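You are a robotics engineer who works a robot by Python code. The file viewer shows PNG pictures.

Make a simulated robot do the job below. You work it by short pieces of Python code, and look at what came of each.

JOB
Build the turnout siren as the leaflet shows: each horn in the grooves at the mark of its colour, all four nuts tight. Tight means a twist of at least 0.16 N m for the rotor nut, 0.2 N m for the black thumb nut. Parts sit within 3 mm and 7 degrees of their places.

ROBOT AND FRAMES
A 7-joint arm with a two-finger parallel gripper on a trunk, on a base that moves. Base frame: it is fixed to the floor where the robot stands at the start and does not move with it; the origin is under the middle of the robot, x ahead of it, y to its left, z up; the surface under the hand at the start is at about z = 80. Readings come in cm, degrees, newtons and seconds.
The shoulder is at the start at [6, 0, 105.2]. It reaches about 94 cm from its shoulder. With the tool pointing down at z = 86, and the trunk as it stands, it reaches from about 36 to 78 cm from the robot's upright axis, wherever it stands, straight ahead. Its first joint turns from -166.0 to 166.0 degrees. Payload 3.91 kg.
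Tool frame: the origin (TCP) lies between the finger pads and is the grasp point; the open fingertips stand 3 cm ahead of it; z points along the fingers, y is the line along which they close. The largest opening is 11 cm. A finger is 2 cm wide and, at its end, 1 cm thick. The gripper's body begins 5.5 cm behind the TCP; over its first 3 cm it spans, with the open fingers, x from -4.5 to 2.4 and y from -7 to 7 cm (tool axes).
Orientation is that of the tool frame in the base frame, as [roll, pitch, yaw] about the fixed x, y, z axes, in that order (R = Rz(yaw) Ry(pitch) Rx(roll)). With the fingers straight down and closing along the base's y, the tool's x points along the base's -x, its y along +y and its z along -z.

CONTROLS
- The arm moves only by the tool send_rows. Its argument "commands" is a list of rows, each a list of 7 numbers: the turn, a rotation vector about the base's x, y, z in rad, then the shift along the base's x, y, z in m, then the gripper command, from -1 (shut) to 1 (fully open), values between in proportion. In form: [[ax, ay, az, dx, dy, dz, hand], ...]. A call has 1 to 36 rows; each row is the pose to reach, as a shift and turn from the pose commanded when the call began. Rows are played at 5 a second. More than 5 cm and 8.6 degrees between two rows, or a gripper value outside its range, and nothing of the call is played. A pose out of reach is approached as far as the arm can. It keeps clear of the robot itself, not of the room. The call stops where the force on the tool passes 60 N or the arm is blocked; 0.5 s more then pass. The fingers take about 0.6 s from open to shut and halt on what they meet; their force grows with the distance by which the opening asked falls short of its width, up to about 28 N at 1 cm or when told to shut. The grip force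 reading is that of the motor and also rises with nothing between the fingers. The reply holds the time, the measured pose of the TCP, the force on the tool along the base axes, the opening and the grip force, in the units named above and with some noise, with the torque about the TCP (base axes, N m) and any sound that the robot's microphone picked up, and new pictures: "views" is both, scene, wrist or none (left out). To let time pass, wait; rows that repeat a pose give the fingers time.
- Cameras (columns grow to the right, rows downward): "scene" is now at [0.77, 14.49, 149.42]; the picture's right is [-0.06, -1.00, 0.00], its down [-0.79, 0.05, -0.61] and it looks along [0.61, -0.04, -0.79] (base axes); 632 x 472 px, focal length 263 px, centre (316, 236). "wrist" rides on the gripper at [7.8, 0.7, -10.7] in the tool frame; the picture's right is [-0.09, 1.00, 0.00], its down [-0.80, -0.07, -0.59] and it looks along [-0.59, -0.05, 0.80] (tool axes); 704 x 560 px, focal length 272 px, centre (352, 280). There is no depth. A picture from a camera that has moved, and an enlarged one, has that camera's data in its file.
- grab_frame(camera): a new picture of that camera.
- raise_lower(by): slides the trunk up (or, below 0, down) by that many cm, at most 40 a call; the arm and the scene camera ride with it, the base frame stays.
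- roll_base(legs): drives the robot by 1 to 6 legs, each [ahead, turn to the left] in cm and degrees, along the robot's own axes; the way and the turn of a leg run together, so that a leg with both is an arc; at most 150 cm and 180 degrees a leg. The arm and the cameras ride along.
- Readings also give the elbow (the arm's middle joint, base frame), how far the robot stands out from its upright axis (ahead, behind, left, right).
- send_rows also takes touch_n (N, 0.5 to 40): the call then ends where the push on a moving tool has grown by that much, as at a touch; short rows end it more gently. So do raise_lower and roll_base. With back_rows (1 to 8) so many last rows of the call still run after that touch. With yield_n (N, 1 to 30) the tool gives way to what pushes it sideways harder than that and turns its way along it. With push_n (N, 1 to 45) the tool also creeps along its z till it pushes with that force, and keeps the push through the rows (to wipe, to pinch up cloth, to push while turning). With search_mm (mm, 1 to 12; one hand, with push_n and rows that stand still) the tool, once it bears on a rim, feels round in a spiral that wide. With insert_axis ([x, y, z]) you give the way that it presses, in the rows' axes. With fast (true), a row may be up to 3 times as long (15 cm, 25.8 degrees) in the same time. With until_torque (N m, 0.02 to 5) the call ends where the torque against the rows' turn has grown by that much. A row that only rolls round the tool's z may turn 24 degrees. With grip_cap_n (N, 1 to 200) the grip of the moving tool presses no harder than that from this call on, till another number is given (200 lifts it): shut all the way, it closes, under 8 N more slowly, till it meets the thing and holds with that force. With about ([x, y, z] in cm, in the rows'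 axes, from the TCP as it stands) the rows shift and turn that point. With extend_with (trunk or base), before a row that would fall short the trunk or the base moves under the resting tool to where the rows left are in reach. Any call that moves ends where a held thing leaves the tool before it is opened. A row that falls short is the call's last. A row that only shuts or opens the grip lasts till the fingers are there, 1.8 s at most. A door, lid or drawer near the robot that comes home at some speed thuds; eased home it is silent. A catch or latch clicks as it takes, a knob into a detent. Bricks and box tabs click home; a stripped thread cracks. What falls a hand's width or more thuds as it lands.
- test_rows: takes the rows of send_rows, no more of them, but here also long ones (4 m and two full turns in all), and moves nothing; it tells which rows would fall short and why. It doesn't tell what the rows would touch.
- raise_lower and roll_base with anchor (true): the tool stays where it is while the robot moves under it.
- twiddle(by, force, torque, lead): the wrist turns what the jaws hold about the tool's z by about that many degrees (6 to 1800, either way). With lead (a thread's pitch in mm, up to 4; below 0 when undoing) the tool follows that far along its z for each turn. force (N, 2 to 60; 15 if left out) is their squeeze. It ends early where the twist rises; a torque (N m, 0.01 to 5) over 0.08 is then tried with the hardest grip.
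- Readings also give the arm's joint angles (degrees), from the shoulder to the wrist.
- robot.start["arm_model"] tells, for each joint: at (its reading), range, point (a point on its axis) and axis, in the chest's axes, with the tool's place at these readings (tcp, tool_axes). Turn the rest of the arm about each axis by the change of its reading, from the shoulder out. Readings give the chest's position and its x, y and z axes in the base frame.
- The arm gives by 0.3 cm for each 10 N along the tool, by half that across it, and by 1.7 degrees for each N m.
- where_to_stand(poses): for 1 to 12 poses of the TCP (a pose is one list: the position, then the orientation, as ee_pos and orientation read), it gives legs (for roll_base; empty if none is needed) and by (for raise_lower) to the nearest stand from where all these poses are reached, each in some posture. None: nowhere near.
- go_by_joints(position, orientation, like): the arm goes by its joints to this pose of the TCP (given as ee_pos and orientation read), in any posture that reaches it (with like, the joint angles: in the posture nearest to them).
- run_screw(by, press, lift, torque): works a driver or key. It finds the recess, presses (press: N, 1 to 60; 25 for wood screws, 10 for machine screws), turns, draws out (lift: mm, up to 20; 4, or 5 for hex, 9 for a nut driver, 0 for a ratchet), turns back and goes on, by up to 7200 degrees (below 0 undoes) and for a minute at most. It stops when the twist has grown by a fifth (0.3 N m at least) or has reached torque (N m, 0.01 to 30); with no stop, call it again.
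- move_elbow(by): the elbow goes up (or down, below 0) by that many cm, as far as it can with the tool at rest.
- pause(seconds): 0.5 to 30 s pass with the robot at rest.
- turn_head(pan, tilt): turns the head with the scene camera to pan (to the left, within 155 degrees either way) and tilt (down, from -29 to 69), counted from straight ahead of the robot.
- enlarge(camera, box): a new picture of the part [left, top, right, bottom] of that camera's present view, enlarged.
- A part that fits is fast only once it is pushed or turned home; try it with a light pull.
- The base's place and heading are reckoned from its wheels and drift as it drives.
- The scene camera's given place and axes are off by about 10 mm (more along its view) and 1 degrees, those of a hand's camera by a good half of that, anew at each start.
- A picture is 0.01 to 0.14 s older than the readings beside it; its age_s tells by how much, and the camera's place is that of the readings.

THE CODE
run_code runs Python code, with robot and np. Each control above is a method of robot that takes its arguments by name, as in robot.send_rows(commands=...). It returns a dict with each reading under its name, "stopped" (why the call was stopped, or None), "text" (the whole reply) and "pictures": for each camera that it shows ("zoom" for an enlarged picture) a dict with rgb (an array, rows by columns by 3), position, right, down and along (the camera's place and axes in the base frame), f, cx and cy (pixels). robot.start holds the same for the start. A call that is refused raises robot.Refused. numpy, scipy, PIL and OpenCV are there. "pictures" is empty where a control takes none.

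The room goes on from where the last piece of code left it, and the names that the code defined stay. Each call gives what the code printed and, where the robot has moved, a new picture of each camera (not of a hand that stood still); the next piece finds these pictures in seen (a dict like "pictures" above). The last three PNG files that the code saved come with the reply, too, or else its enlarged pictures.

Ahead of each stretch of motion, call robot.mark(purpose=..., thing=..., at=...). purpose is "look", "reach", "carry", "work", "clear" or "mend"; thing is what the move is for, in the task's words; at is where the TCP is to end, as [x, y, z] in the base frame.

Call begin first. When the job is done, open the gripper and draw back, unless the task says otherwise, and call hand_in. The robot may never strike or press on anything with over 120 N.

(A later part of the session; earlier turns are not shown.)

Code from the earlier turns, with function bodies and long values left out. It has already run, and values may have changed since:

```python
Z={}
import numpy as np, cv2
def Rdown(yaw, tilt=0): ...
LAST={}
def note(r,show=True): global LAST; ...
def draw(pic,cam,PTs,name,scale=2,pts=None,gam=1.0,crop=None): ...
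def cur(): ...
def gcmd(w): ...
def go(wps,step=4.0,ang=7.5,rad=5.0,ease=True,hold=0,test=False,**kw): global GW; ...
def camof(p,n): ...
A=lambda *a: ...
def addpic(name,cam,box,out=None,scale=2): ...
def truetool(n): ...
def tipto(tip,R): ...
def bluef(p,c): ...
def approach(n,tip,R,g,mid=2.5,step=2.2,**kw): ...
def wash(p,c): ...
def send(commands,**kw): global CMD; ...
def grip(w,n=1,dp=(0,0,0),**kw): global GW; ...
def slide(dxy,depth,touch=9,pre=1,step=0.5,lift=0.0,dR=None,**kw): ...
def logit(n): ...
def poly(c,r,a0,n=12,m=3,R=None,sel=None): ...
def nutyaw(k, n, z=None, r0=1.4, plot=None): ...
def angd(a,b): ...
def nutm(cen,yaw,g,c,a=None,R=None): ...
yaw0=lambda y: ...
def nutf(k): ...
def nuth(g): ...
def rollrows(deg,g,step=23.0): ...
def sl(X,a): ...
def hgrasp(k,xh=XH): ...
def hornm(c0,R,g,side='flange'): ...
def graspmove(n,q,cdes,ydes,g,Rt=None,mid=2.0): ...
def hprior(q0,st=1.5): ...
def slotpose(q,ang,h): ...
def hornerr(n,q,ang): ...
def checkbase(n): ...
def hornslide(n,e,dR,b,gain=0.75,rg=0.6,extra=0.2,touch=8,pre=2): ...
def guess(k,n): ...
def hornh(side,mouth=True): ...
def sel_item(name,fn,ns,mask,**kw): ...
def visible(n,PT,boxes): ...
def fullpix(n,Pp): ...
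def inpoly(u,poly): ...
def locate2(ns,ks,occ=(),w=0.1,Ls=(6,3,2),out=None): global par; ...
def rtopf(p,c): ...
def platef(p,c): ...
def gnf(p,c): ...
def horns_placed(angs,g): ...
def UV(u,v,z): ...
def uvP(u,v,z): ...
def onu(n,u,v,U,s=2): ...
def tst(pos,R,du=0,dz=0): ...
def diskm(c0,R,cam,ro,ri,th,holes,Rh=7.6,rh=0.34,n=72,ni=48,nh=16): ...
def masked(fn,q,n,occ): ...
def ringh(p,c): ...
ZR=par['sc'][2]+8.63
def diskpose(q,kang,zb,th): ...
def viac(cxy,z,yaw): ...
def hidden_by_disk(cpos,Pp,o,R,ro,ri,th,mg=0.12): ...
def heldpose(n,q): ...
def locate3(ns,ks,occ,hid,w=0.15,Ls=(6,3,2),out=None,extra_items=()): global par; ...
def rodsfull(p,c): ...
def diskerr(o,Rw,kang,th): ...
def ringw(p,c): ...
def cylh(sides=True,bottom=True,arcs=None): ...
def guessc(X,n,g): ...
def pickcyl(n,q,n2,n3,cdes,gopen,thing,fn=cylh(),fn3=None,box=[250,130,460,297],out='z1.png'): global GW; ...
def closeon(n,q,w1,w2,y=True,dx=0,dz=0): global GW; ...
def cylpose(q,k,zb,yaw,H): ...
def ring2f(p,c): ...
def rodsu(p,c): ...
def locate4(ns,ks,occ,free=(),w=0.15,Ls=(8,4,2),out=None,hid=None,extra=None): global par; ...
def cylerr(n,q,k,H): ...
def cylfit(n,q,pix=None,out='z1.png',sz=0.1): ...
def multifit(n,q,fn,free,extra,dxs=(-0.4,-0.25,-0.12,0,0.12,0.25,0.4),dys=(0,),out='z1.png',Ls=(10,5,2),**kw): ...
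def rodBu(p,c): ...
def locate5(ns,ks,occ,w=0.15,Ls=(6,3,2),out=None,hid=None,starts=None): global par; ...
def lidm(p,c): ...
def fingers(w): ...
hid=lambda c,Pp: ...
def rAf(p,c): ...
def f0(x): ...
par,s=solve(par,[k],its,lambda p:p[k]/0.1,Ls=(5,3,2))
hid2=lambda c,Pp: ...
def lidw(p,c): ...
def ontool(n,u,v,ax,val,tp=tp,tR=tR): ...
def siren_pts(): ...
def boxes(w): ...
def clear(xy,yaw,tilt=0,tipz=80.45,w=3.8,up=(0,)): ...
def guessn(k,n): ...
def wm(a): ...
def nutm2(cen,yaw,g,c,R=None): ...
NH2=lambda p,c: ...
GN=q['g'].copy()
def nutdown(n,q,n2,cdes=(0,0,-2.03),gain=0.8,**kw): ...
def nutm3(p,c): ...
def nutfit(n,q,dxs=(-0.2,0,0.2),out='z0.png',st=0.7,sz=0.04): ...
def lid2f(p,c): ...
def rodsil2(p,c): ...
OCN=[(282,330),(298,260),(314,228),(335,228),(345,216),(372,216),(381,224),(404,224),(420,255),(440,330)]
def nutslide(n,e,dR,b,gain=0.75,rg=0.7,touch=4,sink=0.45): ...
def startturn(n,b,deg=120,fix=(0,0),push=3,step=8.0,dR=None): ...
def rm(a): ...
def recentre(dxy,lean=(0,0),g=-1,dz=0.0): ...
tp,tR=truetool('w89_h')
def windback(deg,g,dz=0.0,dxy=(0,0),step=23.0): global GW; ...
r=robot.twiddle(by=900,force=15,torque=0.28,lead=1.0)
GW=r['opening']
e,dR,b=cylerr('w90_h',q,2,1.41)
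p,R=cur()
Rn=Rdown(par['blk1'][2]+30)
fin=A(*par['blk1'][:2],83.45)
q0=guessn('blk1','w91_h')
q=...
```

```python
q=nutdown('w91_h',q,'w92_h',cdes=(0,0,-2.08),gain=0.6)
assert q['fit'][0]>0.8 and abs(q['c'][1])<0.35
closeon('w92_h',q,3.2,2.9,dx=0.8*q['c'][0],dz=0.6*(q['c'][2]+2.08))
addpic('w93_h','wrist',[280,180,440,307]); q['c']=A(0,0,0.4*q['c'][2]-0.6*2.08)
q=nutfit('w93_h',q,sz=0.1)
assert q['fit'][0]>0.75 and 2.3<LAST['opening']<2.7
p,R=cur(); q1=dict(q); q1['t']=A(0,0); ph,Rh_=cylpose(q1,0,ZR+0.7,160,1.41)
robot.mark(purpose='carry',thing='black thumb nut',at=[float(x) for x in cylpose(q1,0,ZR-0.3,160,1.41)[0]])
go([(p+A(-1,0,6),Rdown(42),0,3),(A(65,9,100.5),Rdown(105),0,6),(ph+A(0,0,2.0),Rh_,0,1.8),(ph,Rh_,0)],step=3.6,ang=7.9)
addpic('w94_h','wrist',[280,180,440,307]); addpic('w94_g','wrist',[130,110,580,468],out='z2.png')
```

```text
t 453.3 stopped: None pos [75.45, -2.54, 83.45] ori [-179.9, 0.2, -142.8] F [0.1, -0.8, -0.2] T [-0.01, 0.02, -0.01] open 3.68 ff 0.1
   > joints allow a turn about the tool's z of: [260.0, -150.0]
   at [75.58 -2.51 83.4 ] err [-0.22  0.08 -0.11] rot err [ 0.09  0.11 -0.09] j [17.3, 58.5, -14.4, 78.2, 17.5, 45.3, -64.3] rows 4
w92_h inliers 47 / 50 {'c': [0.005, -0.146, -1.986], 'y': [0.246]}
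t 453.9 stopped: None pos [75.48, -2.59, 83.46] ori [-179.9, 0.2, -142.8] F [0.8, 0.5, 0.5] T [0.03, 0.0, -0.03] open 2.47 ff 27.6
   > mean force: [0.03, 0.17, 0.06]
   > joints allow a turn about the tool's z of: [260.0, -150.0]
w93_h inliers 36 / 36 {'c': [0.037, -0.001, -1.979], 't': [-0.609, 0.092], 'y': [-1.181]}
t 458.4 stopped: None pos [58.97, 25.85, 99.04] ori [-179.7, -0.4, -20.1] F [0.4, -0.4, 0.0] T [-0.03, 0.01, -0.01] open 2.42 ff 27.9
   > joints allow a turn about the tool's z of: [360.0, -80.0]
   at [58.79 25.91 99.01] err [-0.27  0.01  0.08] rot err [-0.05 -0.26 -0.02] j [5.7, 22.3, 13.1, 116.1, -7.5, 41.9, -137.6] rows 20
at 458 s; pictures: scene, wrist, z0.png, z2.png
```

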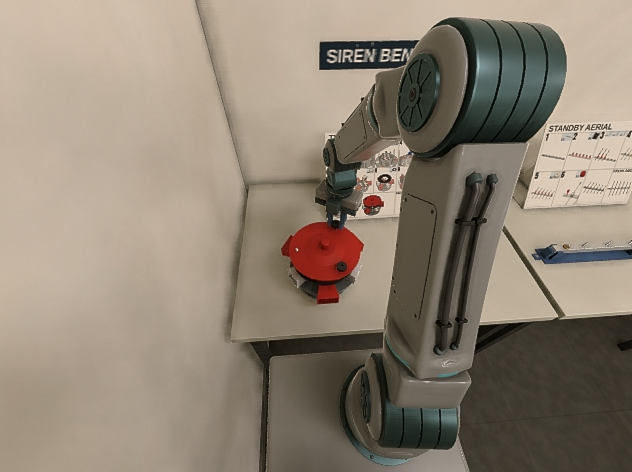

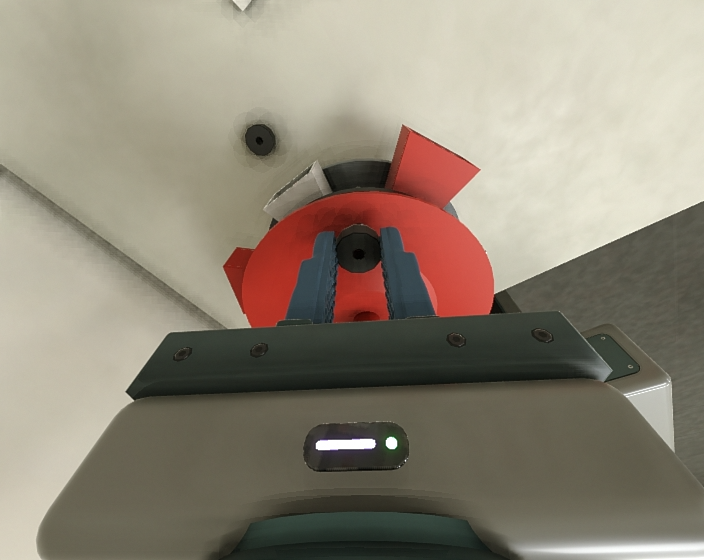

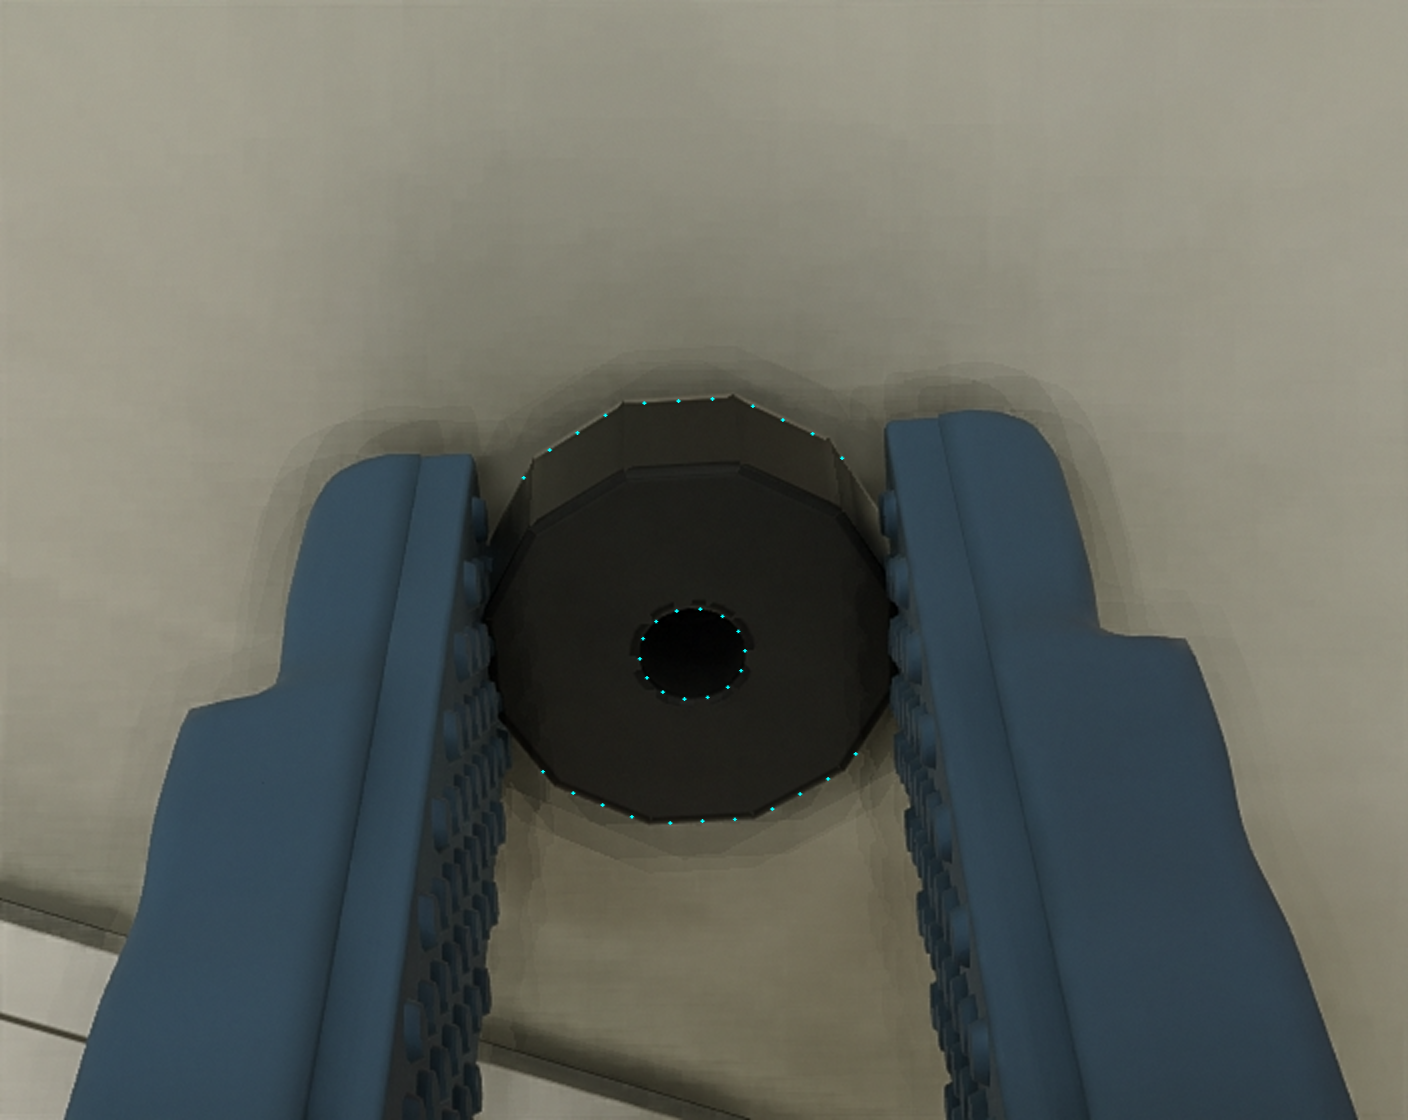

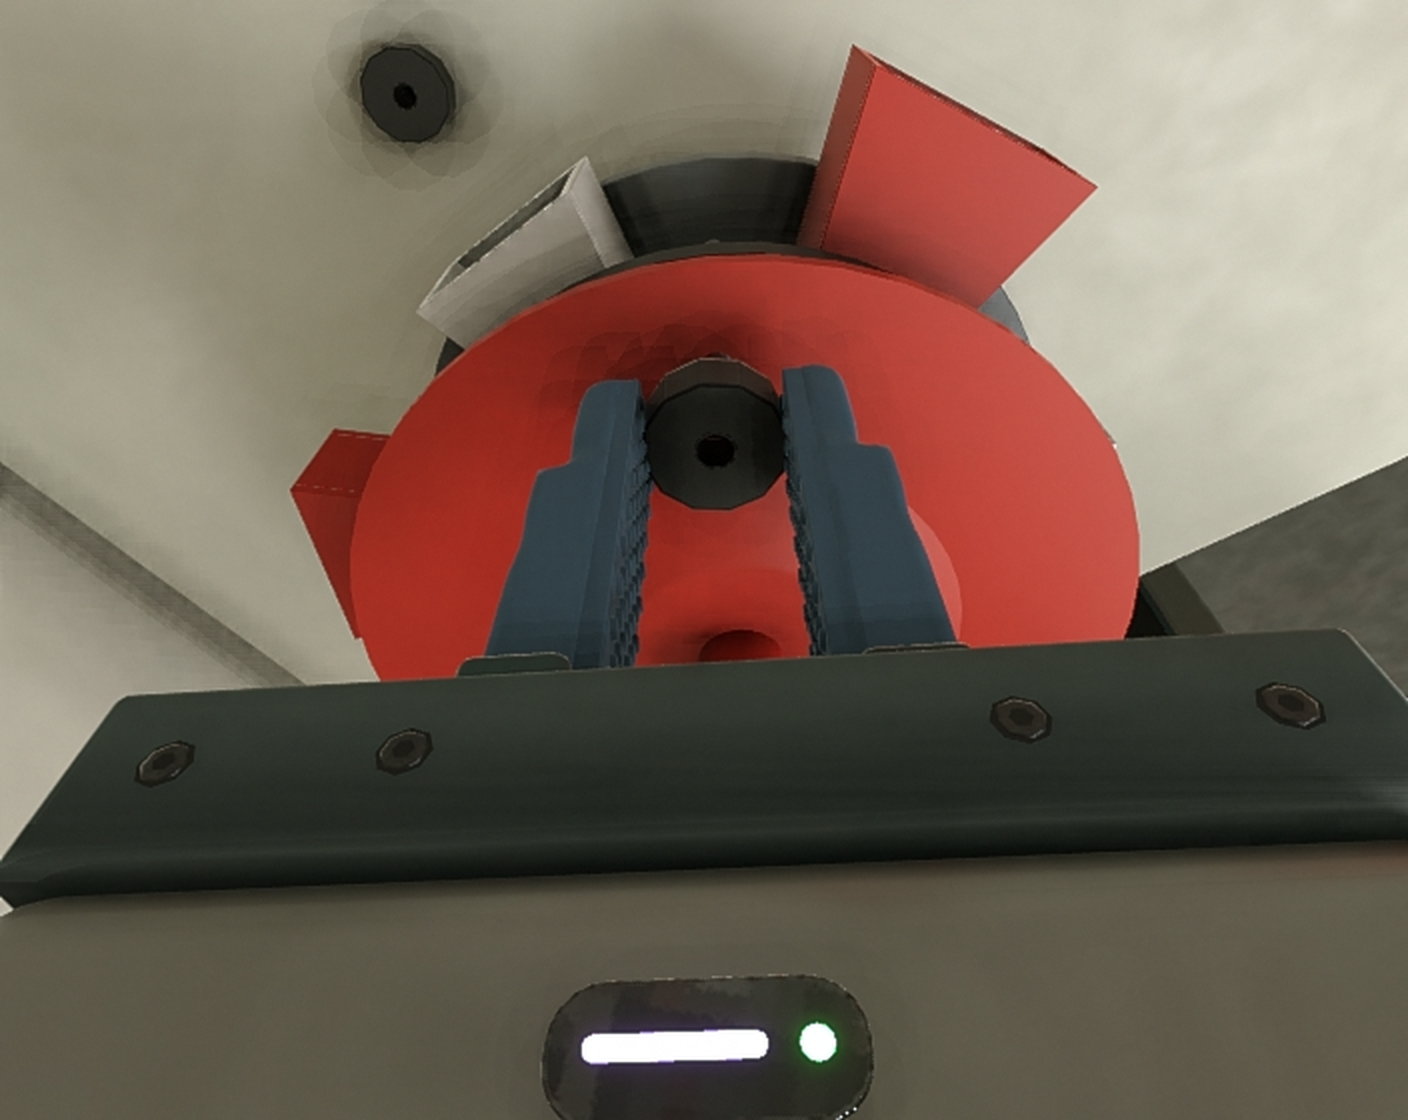

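```python
addpic('w94_g','wrist',[210,110,520,357]); addpic('s94_a','scene',[280,195,380,285],out='z2.png')
locate5(['w94_g','w94_h'],('lid2','blk3'),[OCN],w=0.1,out='z1.png')
qq=[]
for y0 in (-8,0,8):
    q0=dict(q); q0['y']=A(y0); qq.append(nutfit('w94_h',q0,dxs=(-0.1,0,0.1),st=0.5,sz=0.03))
q=max(qq,key=lambda x:x['fit'][0]); q=nutfit('w94_h',q,dxs=(0,),st=0.5,sz=0.03)
e,dR,b=cylerr('w94_h',q,0,1.41)
locate5(['s94_a'],('lid2',),[],w=0.1)
o,Rw=heldpose('w94_h',q); c=camof(par,'s94_a'); draw(Z['s94_a'],c,[nutm2(o,0,GN,c,Rw),rodsil2(par,c)],'z2.png')
```

```text
blk3/w94_g 30/30/30 0.32; lid2/w94_g 49/49/49 0.17; lid2/w94_h 16/16/16 0.37
n_w94 [-0.16 -0.13 -0.01 -0.02 -0.03  0.16] [0.03 0.01 0.01 0.04 0.06 0.03]
w94_h inliers 35 / 36 {'c': [0.039, -0.001, -1.995], 't': [-0.309, 0.506], 'y': [-7.588]}
w94_h inliers 35 / 36 {'c': [0.037, -0.002, -1.991], 't': [-0.376, 0.543], 'y': [-7.608]}
w94_h inliers 29 / 34 {'c': [0.001, 0.001, -1.931], 't': [-0.413, 0.487], 'y': [13.751]}
w94_h inliers 35 / 36 {'c': [0.041, -0.002, -1.996], 't': [-0.206, 0.579], 'y': [-7.54]}
bore foot from rod tip [-0.08  0.11  0.71] lean [-0.83  0.1 ]
lid2/s94_a 85/85/96 0.12
n_s94 [-0.05 -0.14  0.08 -0.03 -0.02 -0.04] [0.07 0.06 0.03 0.05 0.06 0.09]
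at 458 s; pictures: z1.png, z0.png, z2.png
```

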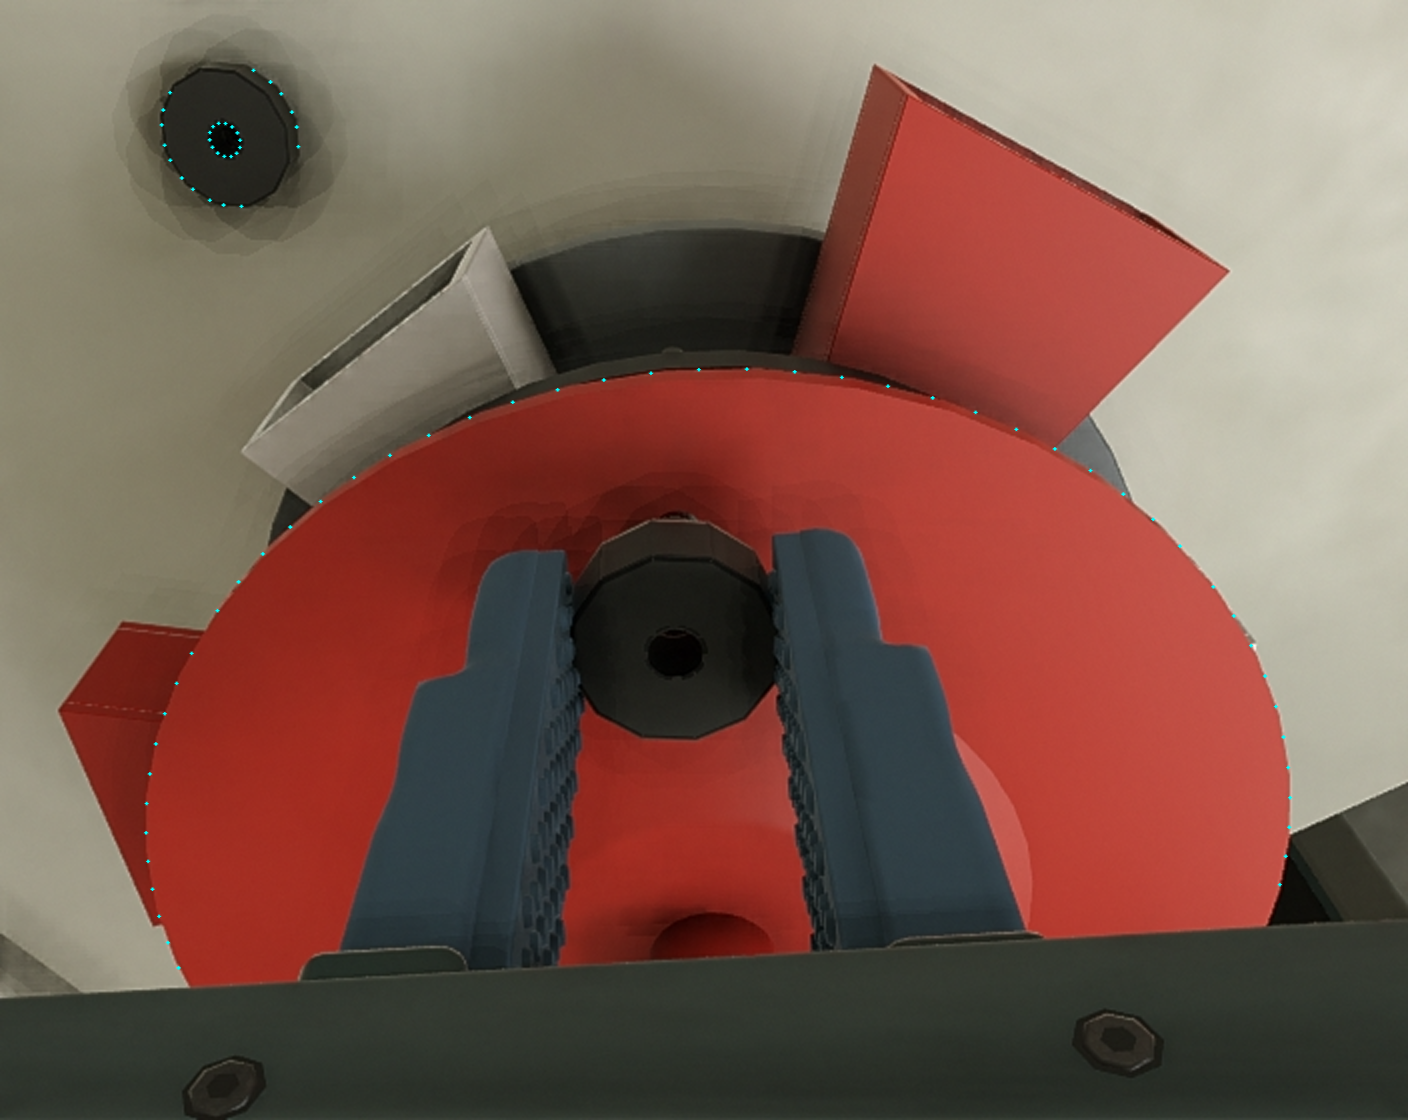

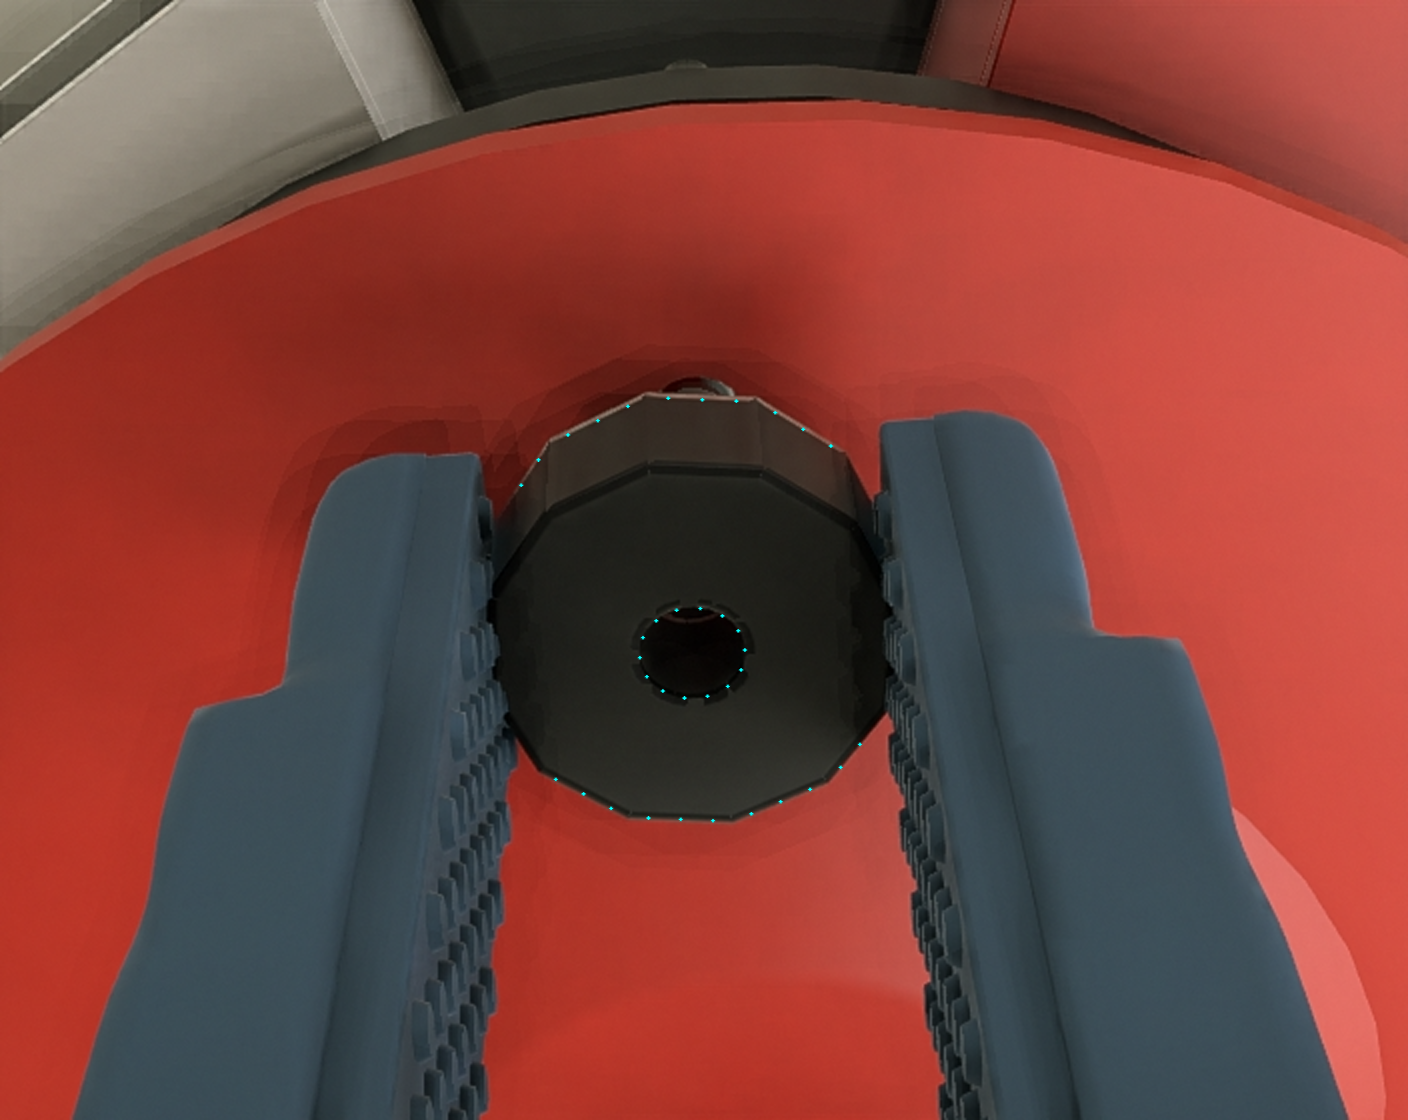

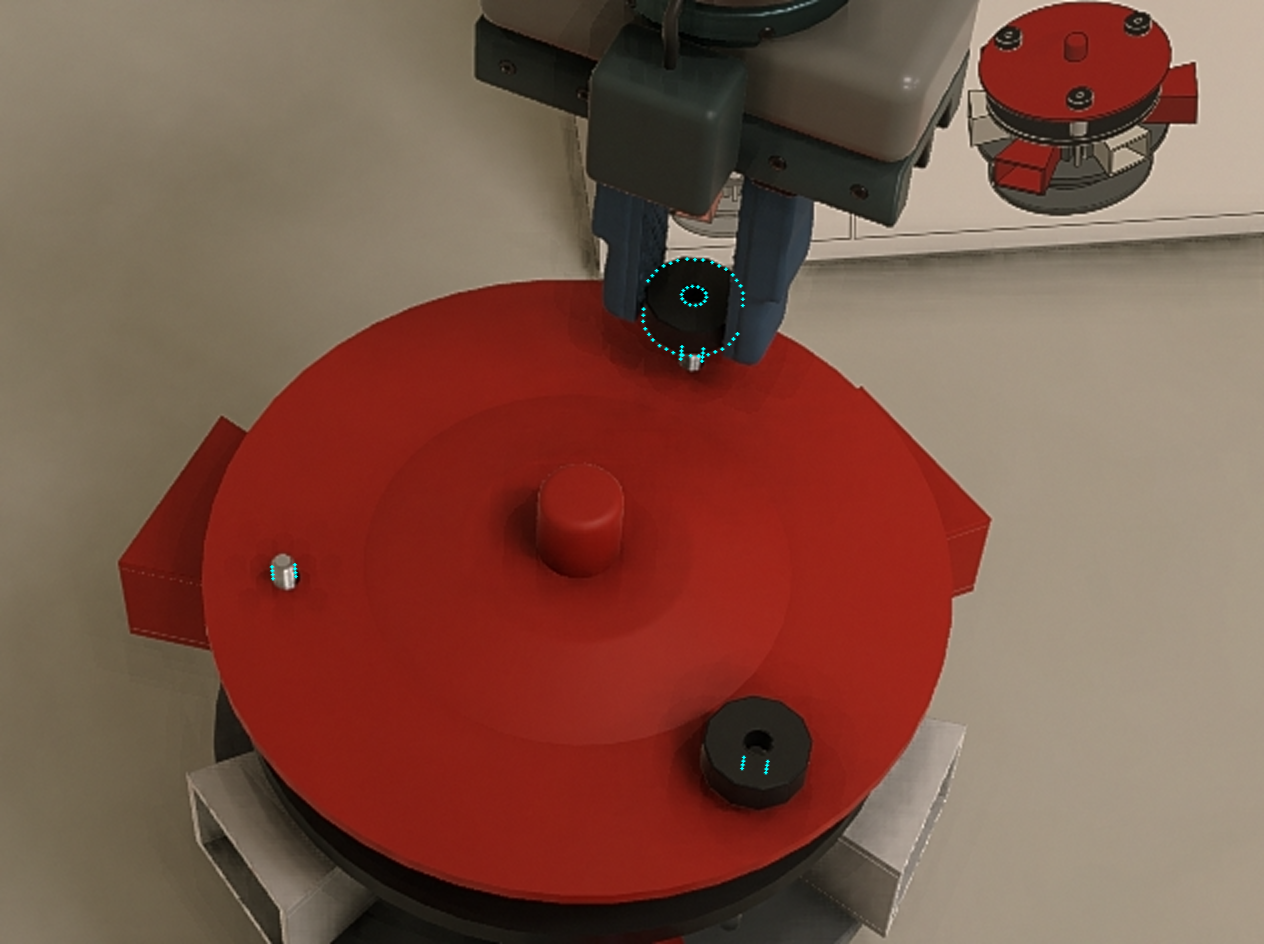

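```python
import inspect
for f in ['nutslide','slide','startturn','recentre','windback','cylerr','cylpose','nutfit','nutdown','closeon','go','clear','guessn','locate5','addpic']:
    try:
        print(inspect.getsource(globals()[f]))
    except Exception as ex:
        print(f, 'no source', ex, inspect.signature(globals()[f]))
print(q,e,dR,b)
print(cur())
```

```text
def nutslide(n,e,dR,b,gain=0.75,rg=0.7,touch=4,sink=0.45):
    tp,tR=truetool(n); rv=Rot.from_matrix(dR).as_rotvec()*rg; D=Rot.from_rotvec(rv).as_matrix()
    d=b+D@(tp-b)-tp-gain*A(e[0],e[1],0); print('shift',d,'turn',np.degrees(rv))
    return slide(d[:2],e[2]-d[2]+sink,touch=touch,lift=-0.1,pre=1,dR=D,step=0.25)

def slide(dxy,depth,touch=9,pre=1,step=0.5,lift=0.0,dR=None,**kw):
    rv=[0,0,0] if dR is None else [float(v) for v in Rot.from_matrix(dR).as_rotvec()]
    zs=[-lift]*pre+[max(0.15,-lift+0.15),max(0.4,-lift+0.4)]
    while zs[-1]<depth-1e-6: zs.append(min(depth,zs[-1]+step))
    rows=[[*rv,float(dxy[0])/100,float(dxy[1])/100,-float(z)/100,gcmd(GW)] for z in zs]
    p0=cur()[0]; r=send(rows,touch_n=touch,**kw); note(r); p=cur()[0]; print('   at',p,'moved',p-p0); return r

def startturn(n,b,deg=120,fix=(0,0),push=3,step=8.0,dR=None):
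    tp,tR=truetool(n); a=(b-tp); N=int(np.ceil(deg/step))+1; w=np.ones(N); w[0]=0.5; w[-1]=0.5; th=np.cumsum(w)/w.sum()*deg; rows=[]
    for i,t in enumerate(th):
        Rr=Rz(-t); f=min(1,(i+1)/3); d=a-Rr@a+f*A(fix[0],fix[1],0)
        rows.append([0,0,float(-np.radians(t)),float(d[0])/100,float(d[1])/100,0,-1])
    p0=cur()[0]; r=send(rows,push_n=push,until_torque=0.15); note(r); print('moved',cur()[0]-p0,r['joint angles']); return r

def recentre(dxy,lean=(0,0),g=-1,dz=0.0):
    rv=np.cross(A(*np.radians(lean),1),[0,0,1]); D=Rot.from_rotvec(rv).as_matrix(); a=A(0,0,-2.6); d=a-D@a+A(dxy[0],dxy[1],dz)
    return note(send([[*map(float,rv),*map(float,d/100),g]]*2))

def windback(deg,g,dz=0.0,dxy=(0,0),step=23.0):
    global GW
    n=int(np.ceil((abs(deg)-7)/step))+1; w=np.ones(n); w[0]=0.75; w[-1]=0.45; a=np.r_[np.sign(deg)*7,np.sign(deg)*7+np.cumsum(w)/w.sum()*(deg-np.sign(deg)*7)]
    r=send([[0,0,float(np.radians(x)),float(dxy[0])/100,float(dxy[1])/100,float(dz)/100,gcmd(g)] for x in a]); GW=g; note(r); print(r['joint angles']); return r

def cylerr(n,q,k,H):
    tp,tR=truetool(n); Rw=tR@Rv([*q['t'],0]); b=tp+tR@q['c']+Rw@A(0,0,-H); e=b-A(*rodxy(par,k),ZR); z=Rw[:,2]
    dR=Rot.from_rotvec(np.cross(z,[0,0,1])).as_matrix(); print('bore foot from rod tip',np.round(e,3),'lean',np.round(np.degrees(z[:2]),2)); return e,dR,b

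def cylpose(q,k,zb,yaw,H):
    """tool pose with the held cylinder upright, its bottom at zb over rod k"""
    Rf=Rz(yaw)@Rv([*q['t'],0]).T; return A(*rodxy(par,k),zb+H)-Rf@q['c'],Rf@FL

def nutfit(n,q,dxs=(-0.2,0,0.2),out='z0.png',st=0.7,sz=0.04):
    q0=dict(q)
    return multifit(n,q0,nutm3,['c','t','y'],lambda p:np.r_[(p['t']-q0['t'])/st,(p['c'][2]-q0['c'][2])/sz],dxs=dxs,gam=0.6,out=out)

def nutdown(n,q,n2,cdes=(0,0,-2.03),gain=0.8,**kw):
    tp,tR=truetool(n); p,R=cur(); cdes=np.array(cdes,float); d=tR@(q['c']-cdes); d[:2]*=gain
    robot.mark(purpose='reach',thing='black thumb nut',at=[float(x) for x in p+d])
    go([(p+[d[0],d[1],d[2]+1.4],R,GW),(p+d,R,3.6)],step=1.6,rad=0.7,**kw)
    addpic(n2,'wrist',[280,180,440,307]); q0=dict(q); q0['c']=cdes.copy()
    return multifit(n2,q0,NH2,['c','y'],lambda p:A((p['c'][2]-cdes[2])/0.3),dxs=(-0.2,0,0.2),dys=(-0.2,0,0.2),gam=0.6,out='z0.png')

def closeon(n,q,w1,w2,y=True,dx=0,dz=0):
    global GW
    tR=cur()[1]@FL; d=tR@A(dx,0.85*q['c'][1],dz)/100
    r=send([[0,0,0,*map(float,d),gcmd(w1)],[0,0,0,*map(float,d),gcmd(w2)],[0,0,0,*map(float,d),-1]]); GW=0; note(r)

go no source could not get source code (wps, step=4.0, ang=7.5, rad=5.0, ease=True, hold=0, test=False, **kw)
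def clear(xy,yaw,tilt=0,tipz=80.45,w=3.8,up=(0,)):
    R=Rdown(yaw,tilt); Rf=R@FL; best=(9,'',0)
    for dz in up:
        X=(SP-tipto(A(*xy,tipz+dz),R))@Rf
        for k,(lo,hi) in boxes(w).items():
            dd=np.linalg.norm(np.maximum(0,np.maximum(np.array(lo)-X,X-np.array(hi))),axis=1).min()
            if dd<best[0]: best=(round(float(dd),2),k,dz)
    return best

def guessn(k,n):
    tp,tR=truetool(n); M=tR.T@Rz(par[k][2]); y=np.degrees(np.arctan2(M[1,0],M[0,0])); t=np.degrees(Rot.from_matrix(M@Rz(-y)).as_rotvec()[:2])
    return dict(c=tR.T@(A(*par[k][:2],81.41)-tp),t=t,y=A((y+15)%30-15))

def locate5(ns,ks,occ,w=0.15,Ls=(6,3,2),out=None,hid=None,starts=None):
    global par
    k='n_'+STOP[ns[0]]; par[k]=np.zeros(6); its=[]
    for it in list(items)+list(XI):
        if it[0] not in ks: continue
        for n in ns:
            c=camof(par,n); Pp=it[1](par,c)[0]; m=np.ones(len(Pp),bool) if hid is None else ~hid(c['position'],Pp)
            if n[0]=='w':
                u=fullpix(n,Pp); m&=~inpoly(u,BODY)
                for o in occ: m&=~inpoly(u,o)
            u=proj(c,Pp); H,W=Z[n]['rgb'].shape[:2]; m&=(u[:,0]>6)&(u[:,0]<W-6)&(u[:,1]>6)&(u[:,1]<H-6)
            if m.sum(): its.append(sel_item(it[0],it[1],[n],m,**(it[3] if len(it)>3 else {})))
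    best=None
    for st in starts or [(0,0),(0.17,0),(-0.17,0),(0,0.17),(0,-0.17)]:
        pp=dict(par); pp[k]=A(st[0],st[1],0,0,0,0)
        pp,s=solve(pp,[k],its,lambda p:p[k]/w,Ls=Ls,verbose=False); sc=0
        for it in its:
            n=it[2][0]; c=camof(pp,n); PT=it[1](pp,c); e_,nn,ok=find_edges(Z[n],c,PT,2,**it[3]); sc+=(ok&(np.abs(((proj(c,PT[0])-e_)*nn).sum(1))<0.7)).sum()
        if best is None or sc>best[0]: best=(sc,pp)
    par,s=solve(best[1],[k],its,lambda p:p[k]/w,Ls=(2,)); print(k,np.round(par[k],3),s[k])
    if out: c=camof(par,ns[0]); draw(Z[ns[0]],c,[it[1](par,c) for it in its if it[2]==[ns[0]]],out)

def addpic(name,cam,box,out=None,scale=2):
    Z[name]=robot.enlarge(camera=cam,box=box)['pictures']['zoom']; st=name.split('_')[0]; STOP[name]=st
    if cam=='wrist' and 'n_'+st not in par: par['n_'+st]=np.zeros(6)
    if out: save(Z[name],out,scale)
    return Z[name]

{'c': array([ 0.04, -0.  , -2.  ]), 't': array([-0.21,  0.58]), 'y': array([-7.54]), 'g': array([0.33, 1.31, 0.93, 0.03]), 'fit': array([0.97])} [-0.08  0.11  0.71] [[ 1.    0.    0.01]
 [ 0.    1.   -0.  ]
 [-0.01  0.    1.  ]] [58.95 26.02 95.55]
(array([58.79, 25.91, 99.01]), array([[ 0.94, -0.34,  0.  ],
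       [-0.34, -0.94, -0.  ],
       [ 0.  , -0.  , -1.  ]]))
at 458 s; pictures: none, as the robot has not moved
```

```python
p=cur()[0]
robot.mark(purpose='carry',thing='black thumb nut',at=[float(p[0]),float(p[1]),float(p[2]-1.1)])
r=nutslide('w94_h',e,dR,b,gain=0.7)
addpic('w95_h','wrist',[280,180,440,307]); addpic('w95_g','wrist',[210,110,520,357])
locate5(['w95_g','w95_h'],('lid2','blk3'),[OCN],w=0.1,out='z1.png')
q=nutfit('w95_h',q,dxs=(0,),st=0.5,sz=0.02); print(q)
e,dR,b=cylerr('w95_h',q,0,1.41)
```

```text
shift [ 0.09 -0.08 -0.  ] turn [0.07 0.58 0.  ]
t 460.0 stopped: None pos [59.07, 25.71, 97.84] ori [-179.9, 0.0, -20.1] F [0.2, -0.3, 0.3] T [-0.02, -0.02, 0.0] open 2.42 ff 27.6
   > joints allow a turn about the tool's z of: [360.0, -80.0]
   at [58.99 25.8  97.93] moved [ 0.2  -0.11 -1.08]
blk3/w95_g 30/30/30 0.32; lid2/w95_g 42/44/46 0.16; lid2/w95_h 16/16/16 0.34
n_w95 [-0.11 -0.05  0.03 -0.01  0.03  0.18] [0.02 0.01 0.01 0.04 0.06 0.03]
w95_h inliers 27 / 36 {'c': [0.032, -0.001, -1.982], 't': [-0.224, 0.765], 'y': [-7.363]}
{'c': array([ 0.03, -0.  , -1.98]), 't': array([-0.22,  0.76]), 'y': array([-7.36]), 'g': array([0.33, 1.31, 0.93, 0.03]), 'fit': array([0.75])}
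bore foot from rod tip [ 0.01 -0.02 -0.35] lean [-0.56  0.15]
at 460 s; pictures: scene, wrist, z1.png, z0.png
```

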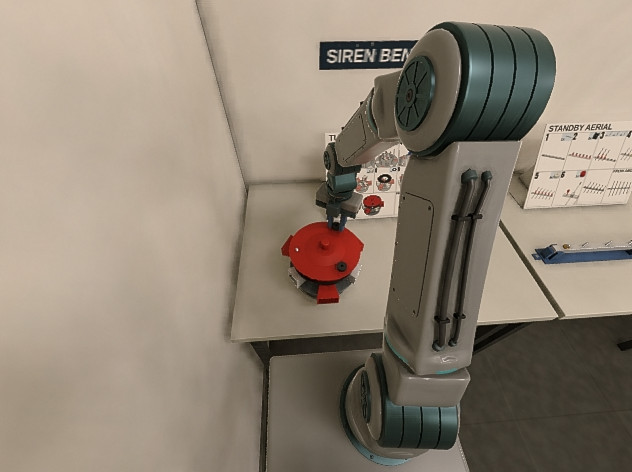

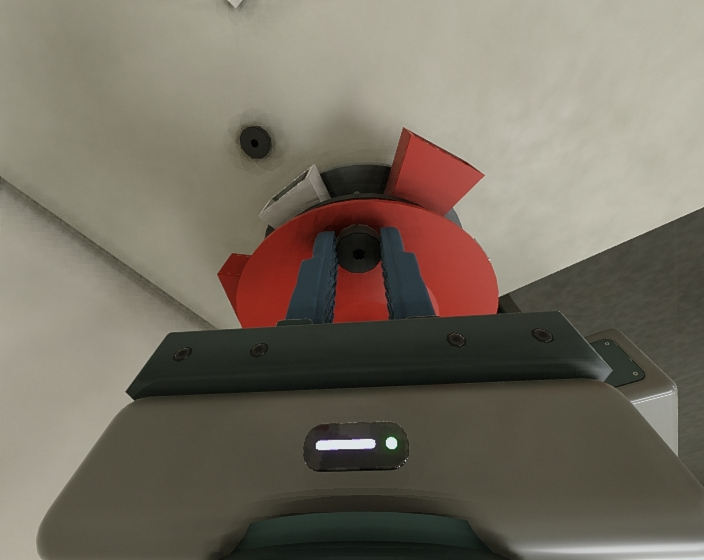

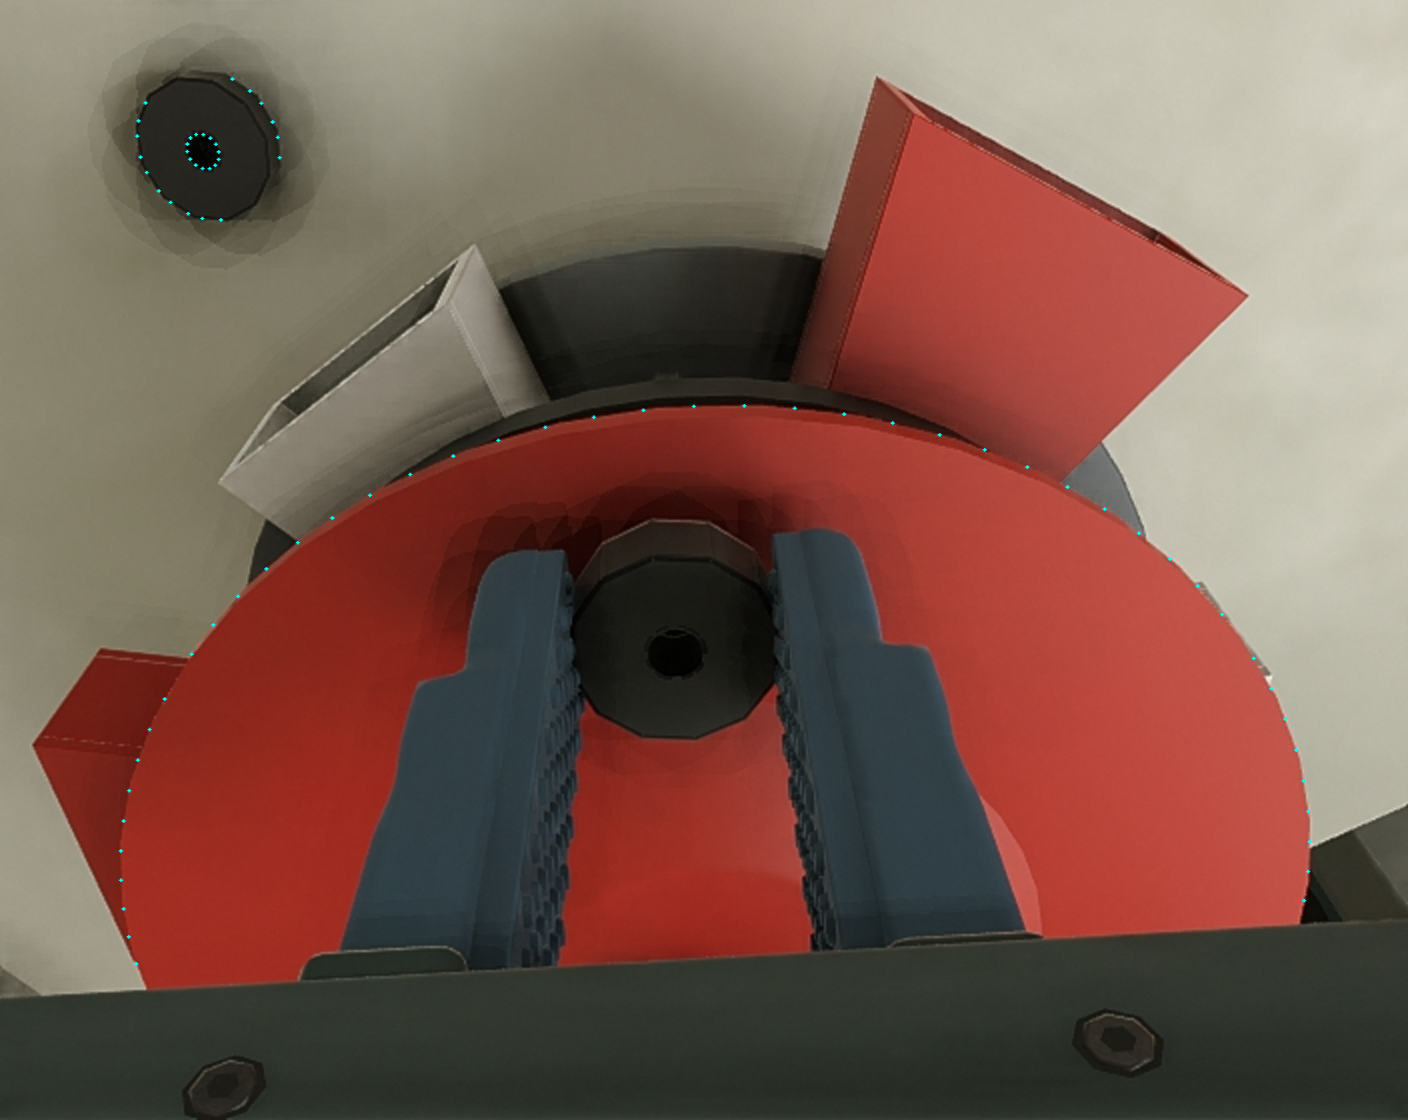

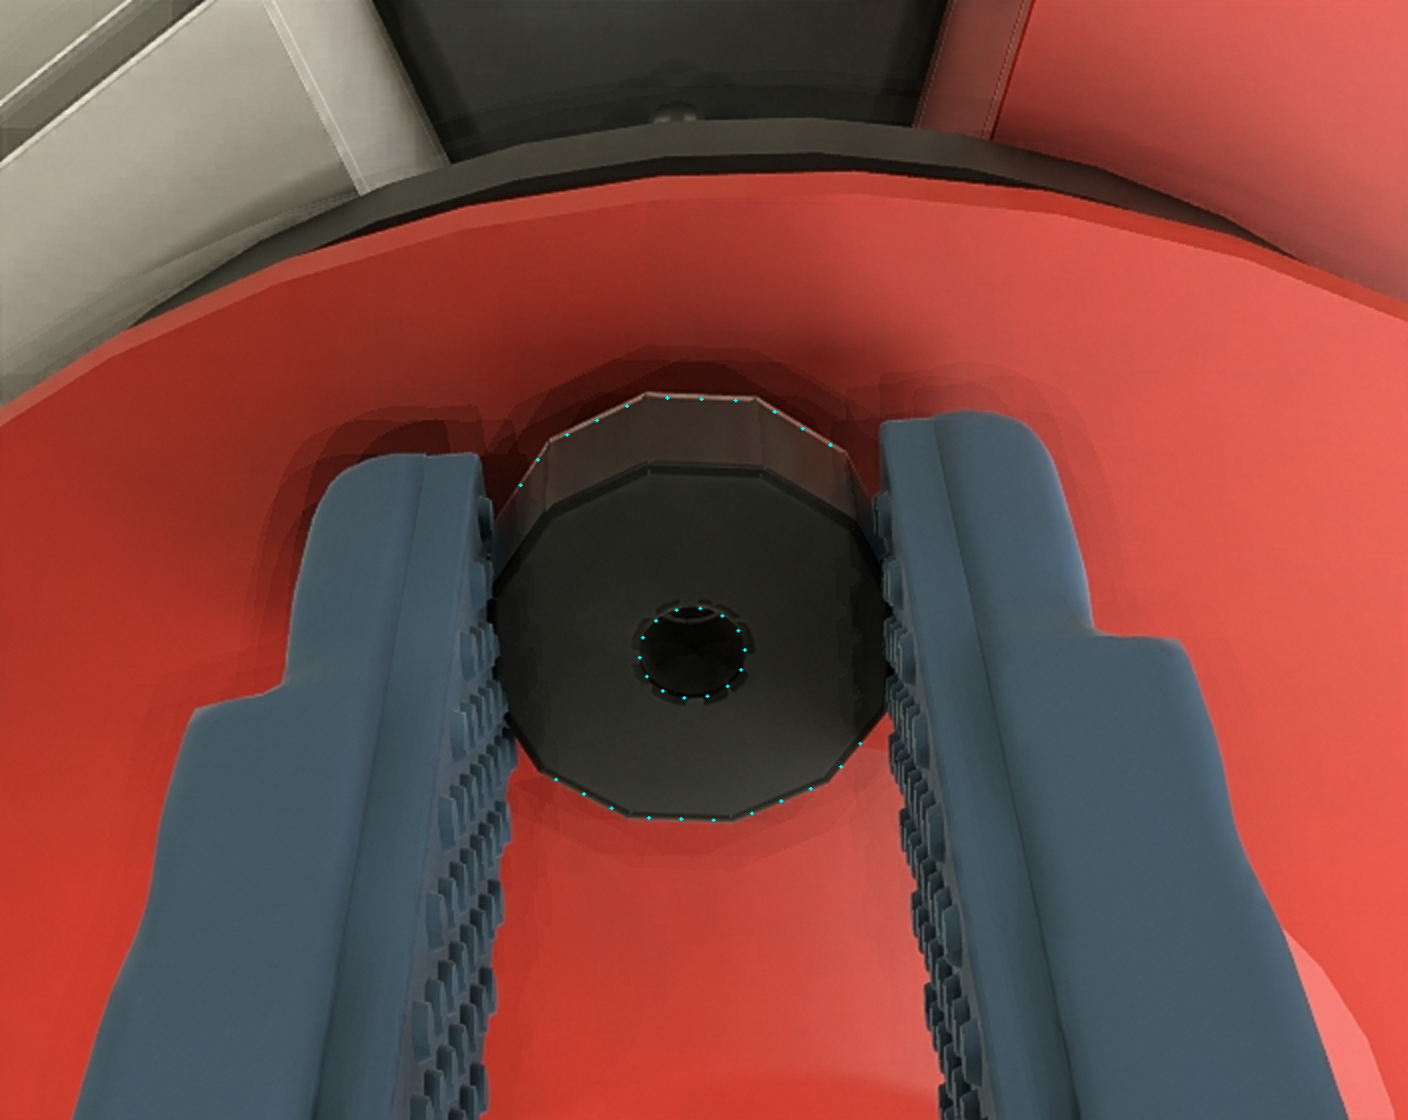

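```python
p=cur()[0]
robot.mark(purpose='work',thing='black thumb nut',at=[float(p[0]),float(p[1]),float(p[2]-0.45)])
r=startturn('w95_h',b,120,fix=(0.003,-0.005))
print(r['text'])
```

```text
t 463.6 stopped: None pos [59.03, 25.72, 97.85] ori [179.9, 0.1, -140.1] F [-2.8, 0.4, 3.0] T [0.03, 0.04, 0.03] open 2.42 ff 28.1
   > joints allow a turn about the tool's z of: [250.0, -200.0]
moved [ 0.01 -0.03 -0.18] [-15.8, 23.8, -12.9, 116.3, 8.1, 40.8, -31.8]
time: 463.6
ee_pos: [59.03, 25.72, 97.85]
orientation: [179.9, 0.1, -140.1]
wrist_force: [-2.8, 0.4, 3.0]
wrist_torque: [0.03, 0.04, 0.03]
opening: 2.42
finger_force: 28.1
joint angles: [-15.8, 23.8, -12.9, 116.3, 8.1, 40.8, -31.8]
elbow: [33.44, 21.35, 142.03]
joints allow a turn about the tool's z of: [250.0, -200.0]
trunk travel left (down, up): [-53.6, 7.4]
robot x, y, heading: [10.52, 13.0, 10.0]
stands out: [54.7, 25.7, 25.8, 25.8]
chest position: [10.39, 13.09, 109.01]
chest axes: [[0.9839, 0.1787, 0.0004], [-0.1787, 0.9839, -0.0004], [-0.0004, 0.0003, 1.0]]
head pan, tilt: [-3.5, 52.1]
at 464 s; pictures: scene, wrist
```

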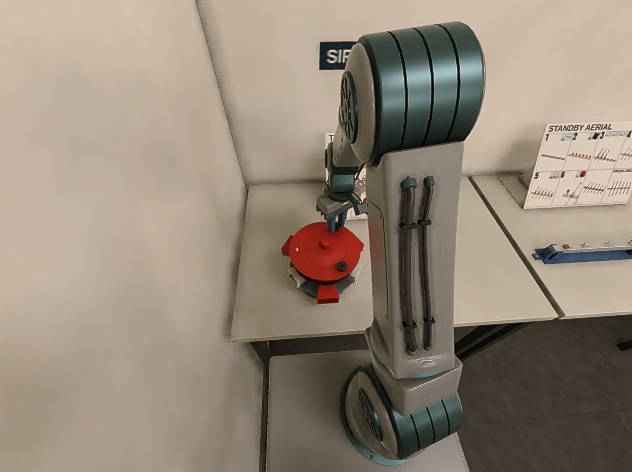

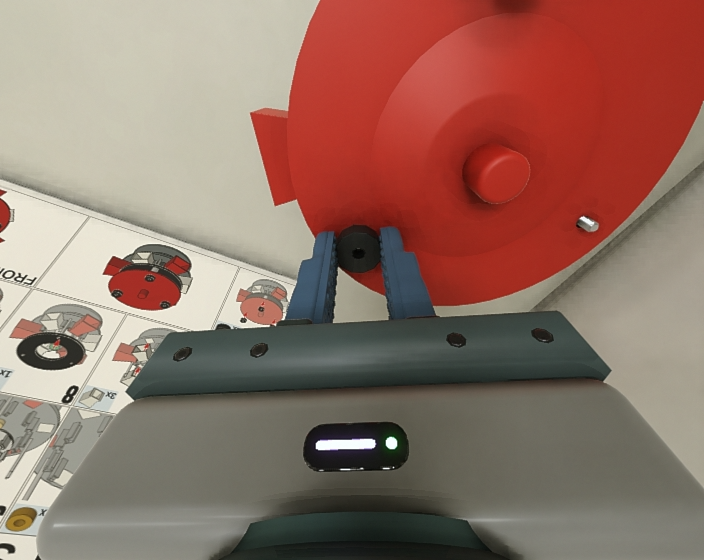

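```python
r=robot.twiddle(by=1800,force=15,torque=0.28,lead=1.0)
print(r['text']); GW=r['opening']
```

```text
time: 529.6
ee_pos: [59.1, 25.81, 97.43]
orientation: [-179.8, 0.4, -10.8]
wrist_force: [0.1, -0.2, -0.5]
mean force: [-0.04, -0.12, 0.09]
wrist_torque: [-0.01, -0.01, -0.01]
opening: 3.83
finger_force: 0.0
joint angles: [-47.2, 34.9, -53.7, 116.1, 38.3, 48.7, 172.5]
elbow: [31.68, 32.42, 138.9]
trunk travel left (down, up): [-53.6, 7.4]
robot x, y, heading: [10.52, 13.0, 10.0]
stands out: [59.7, 25.7, 25.8, 25.8]
chest position: [10.56, 12.95, 108.94]
chest axes: [[0.9839, 0.1785, -0.0001], [-0.1785, 0.9839, -0.0002], [0.0, 0.0002, 1.0]]
head pan, tilt: [-3.5, 52.1]
fingers rolled: 1310.0
strokes: 8
at 530 s; pictures: scene, wrist
```

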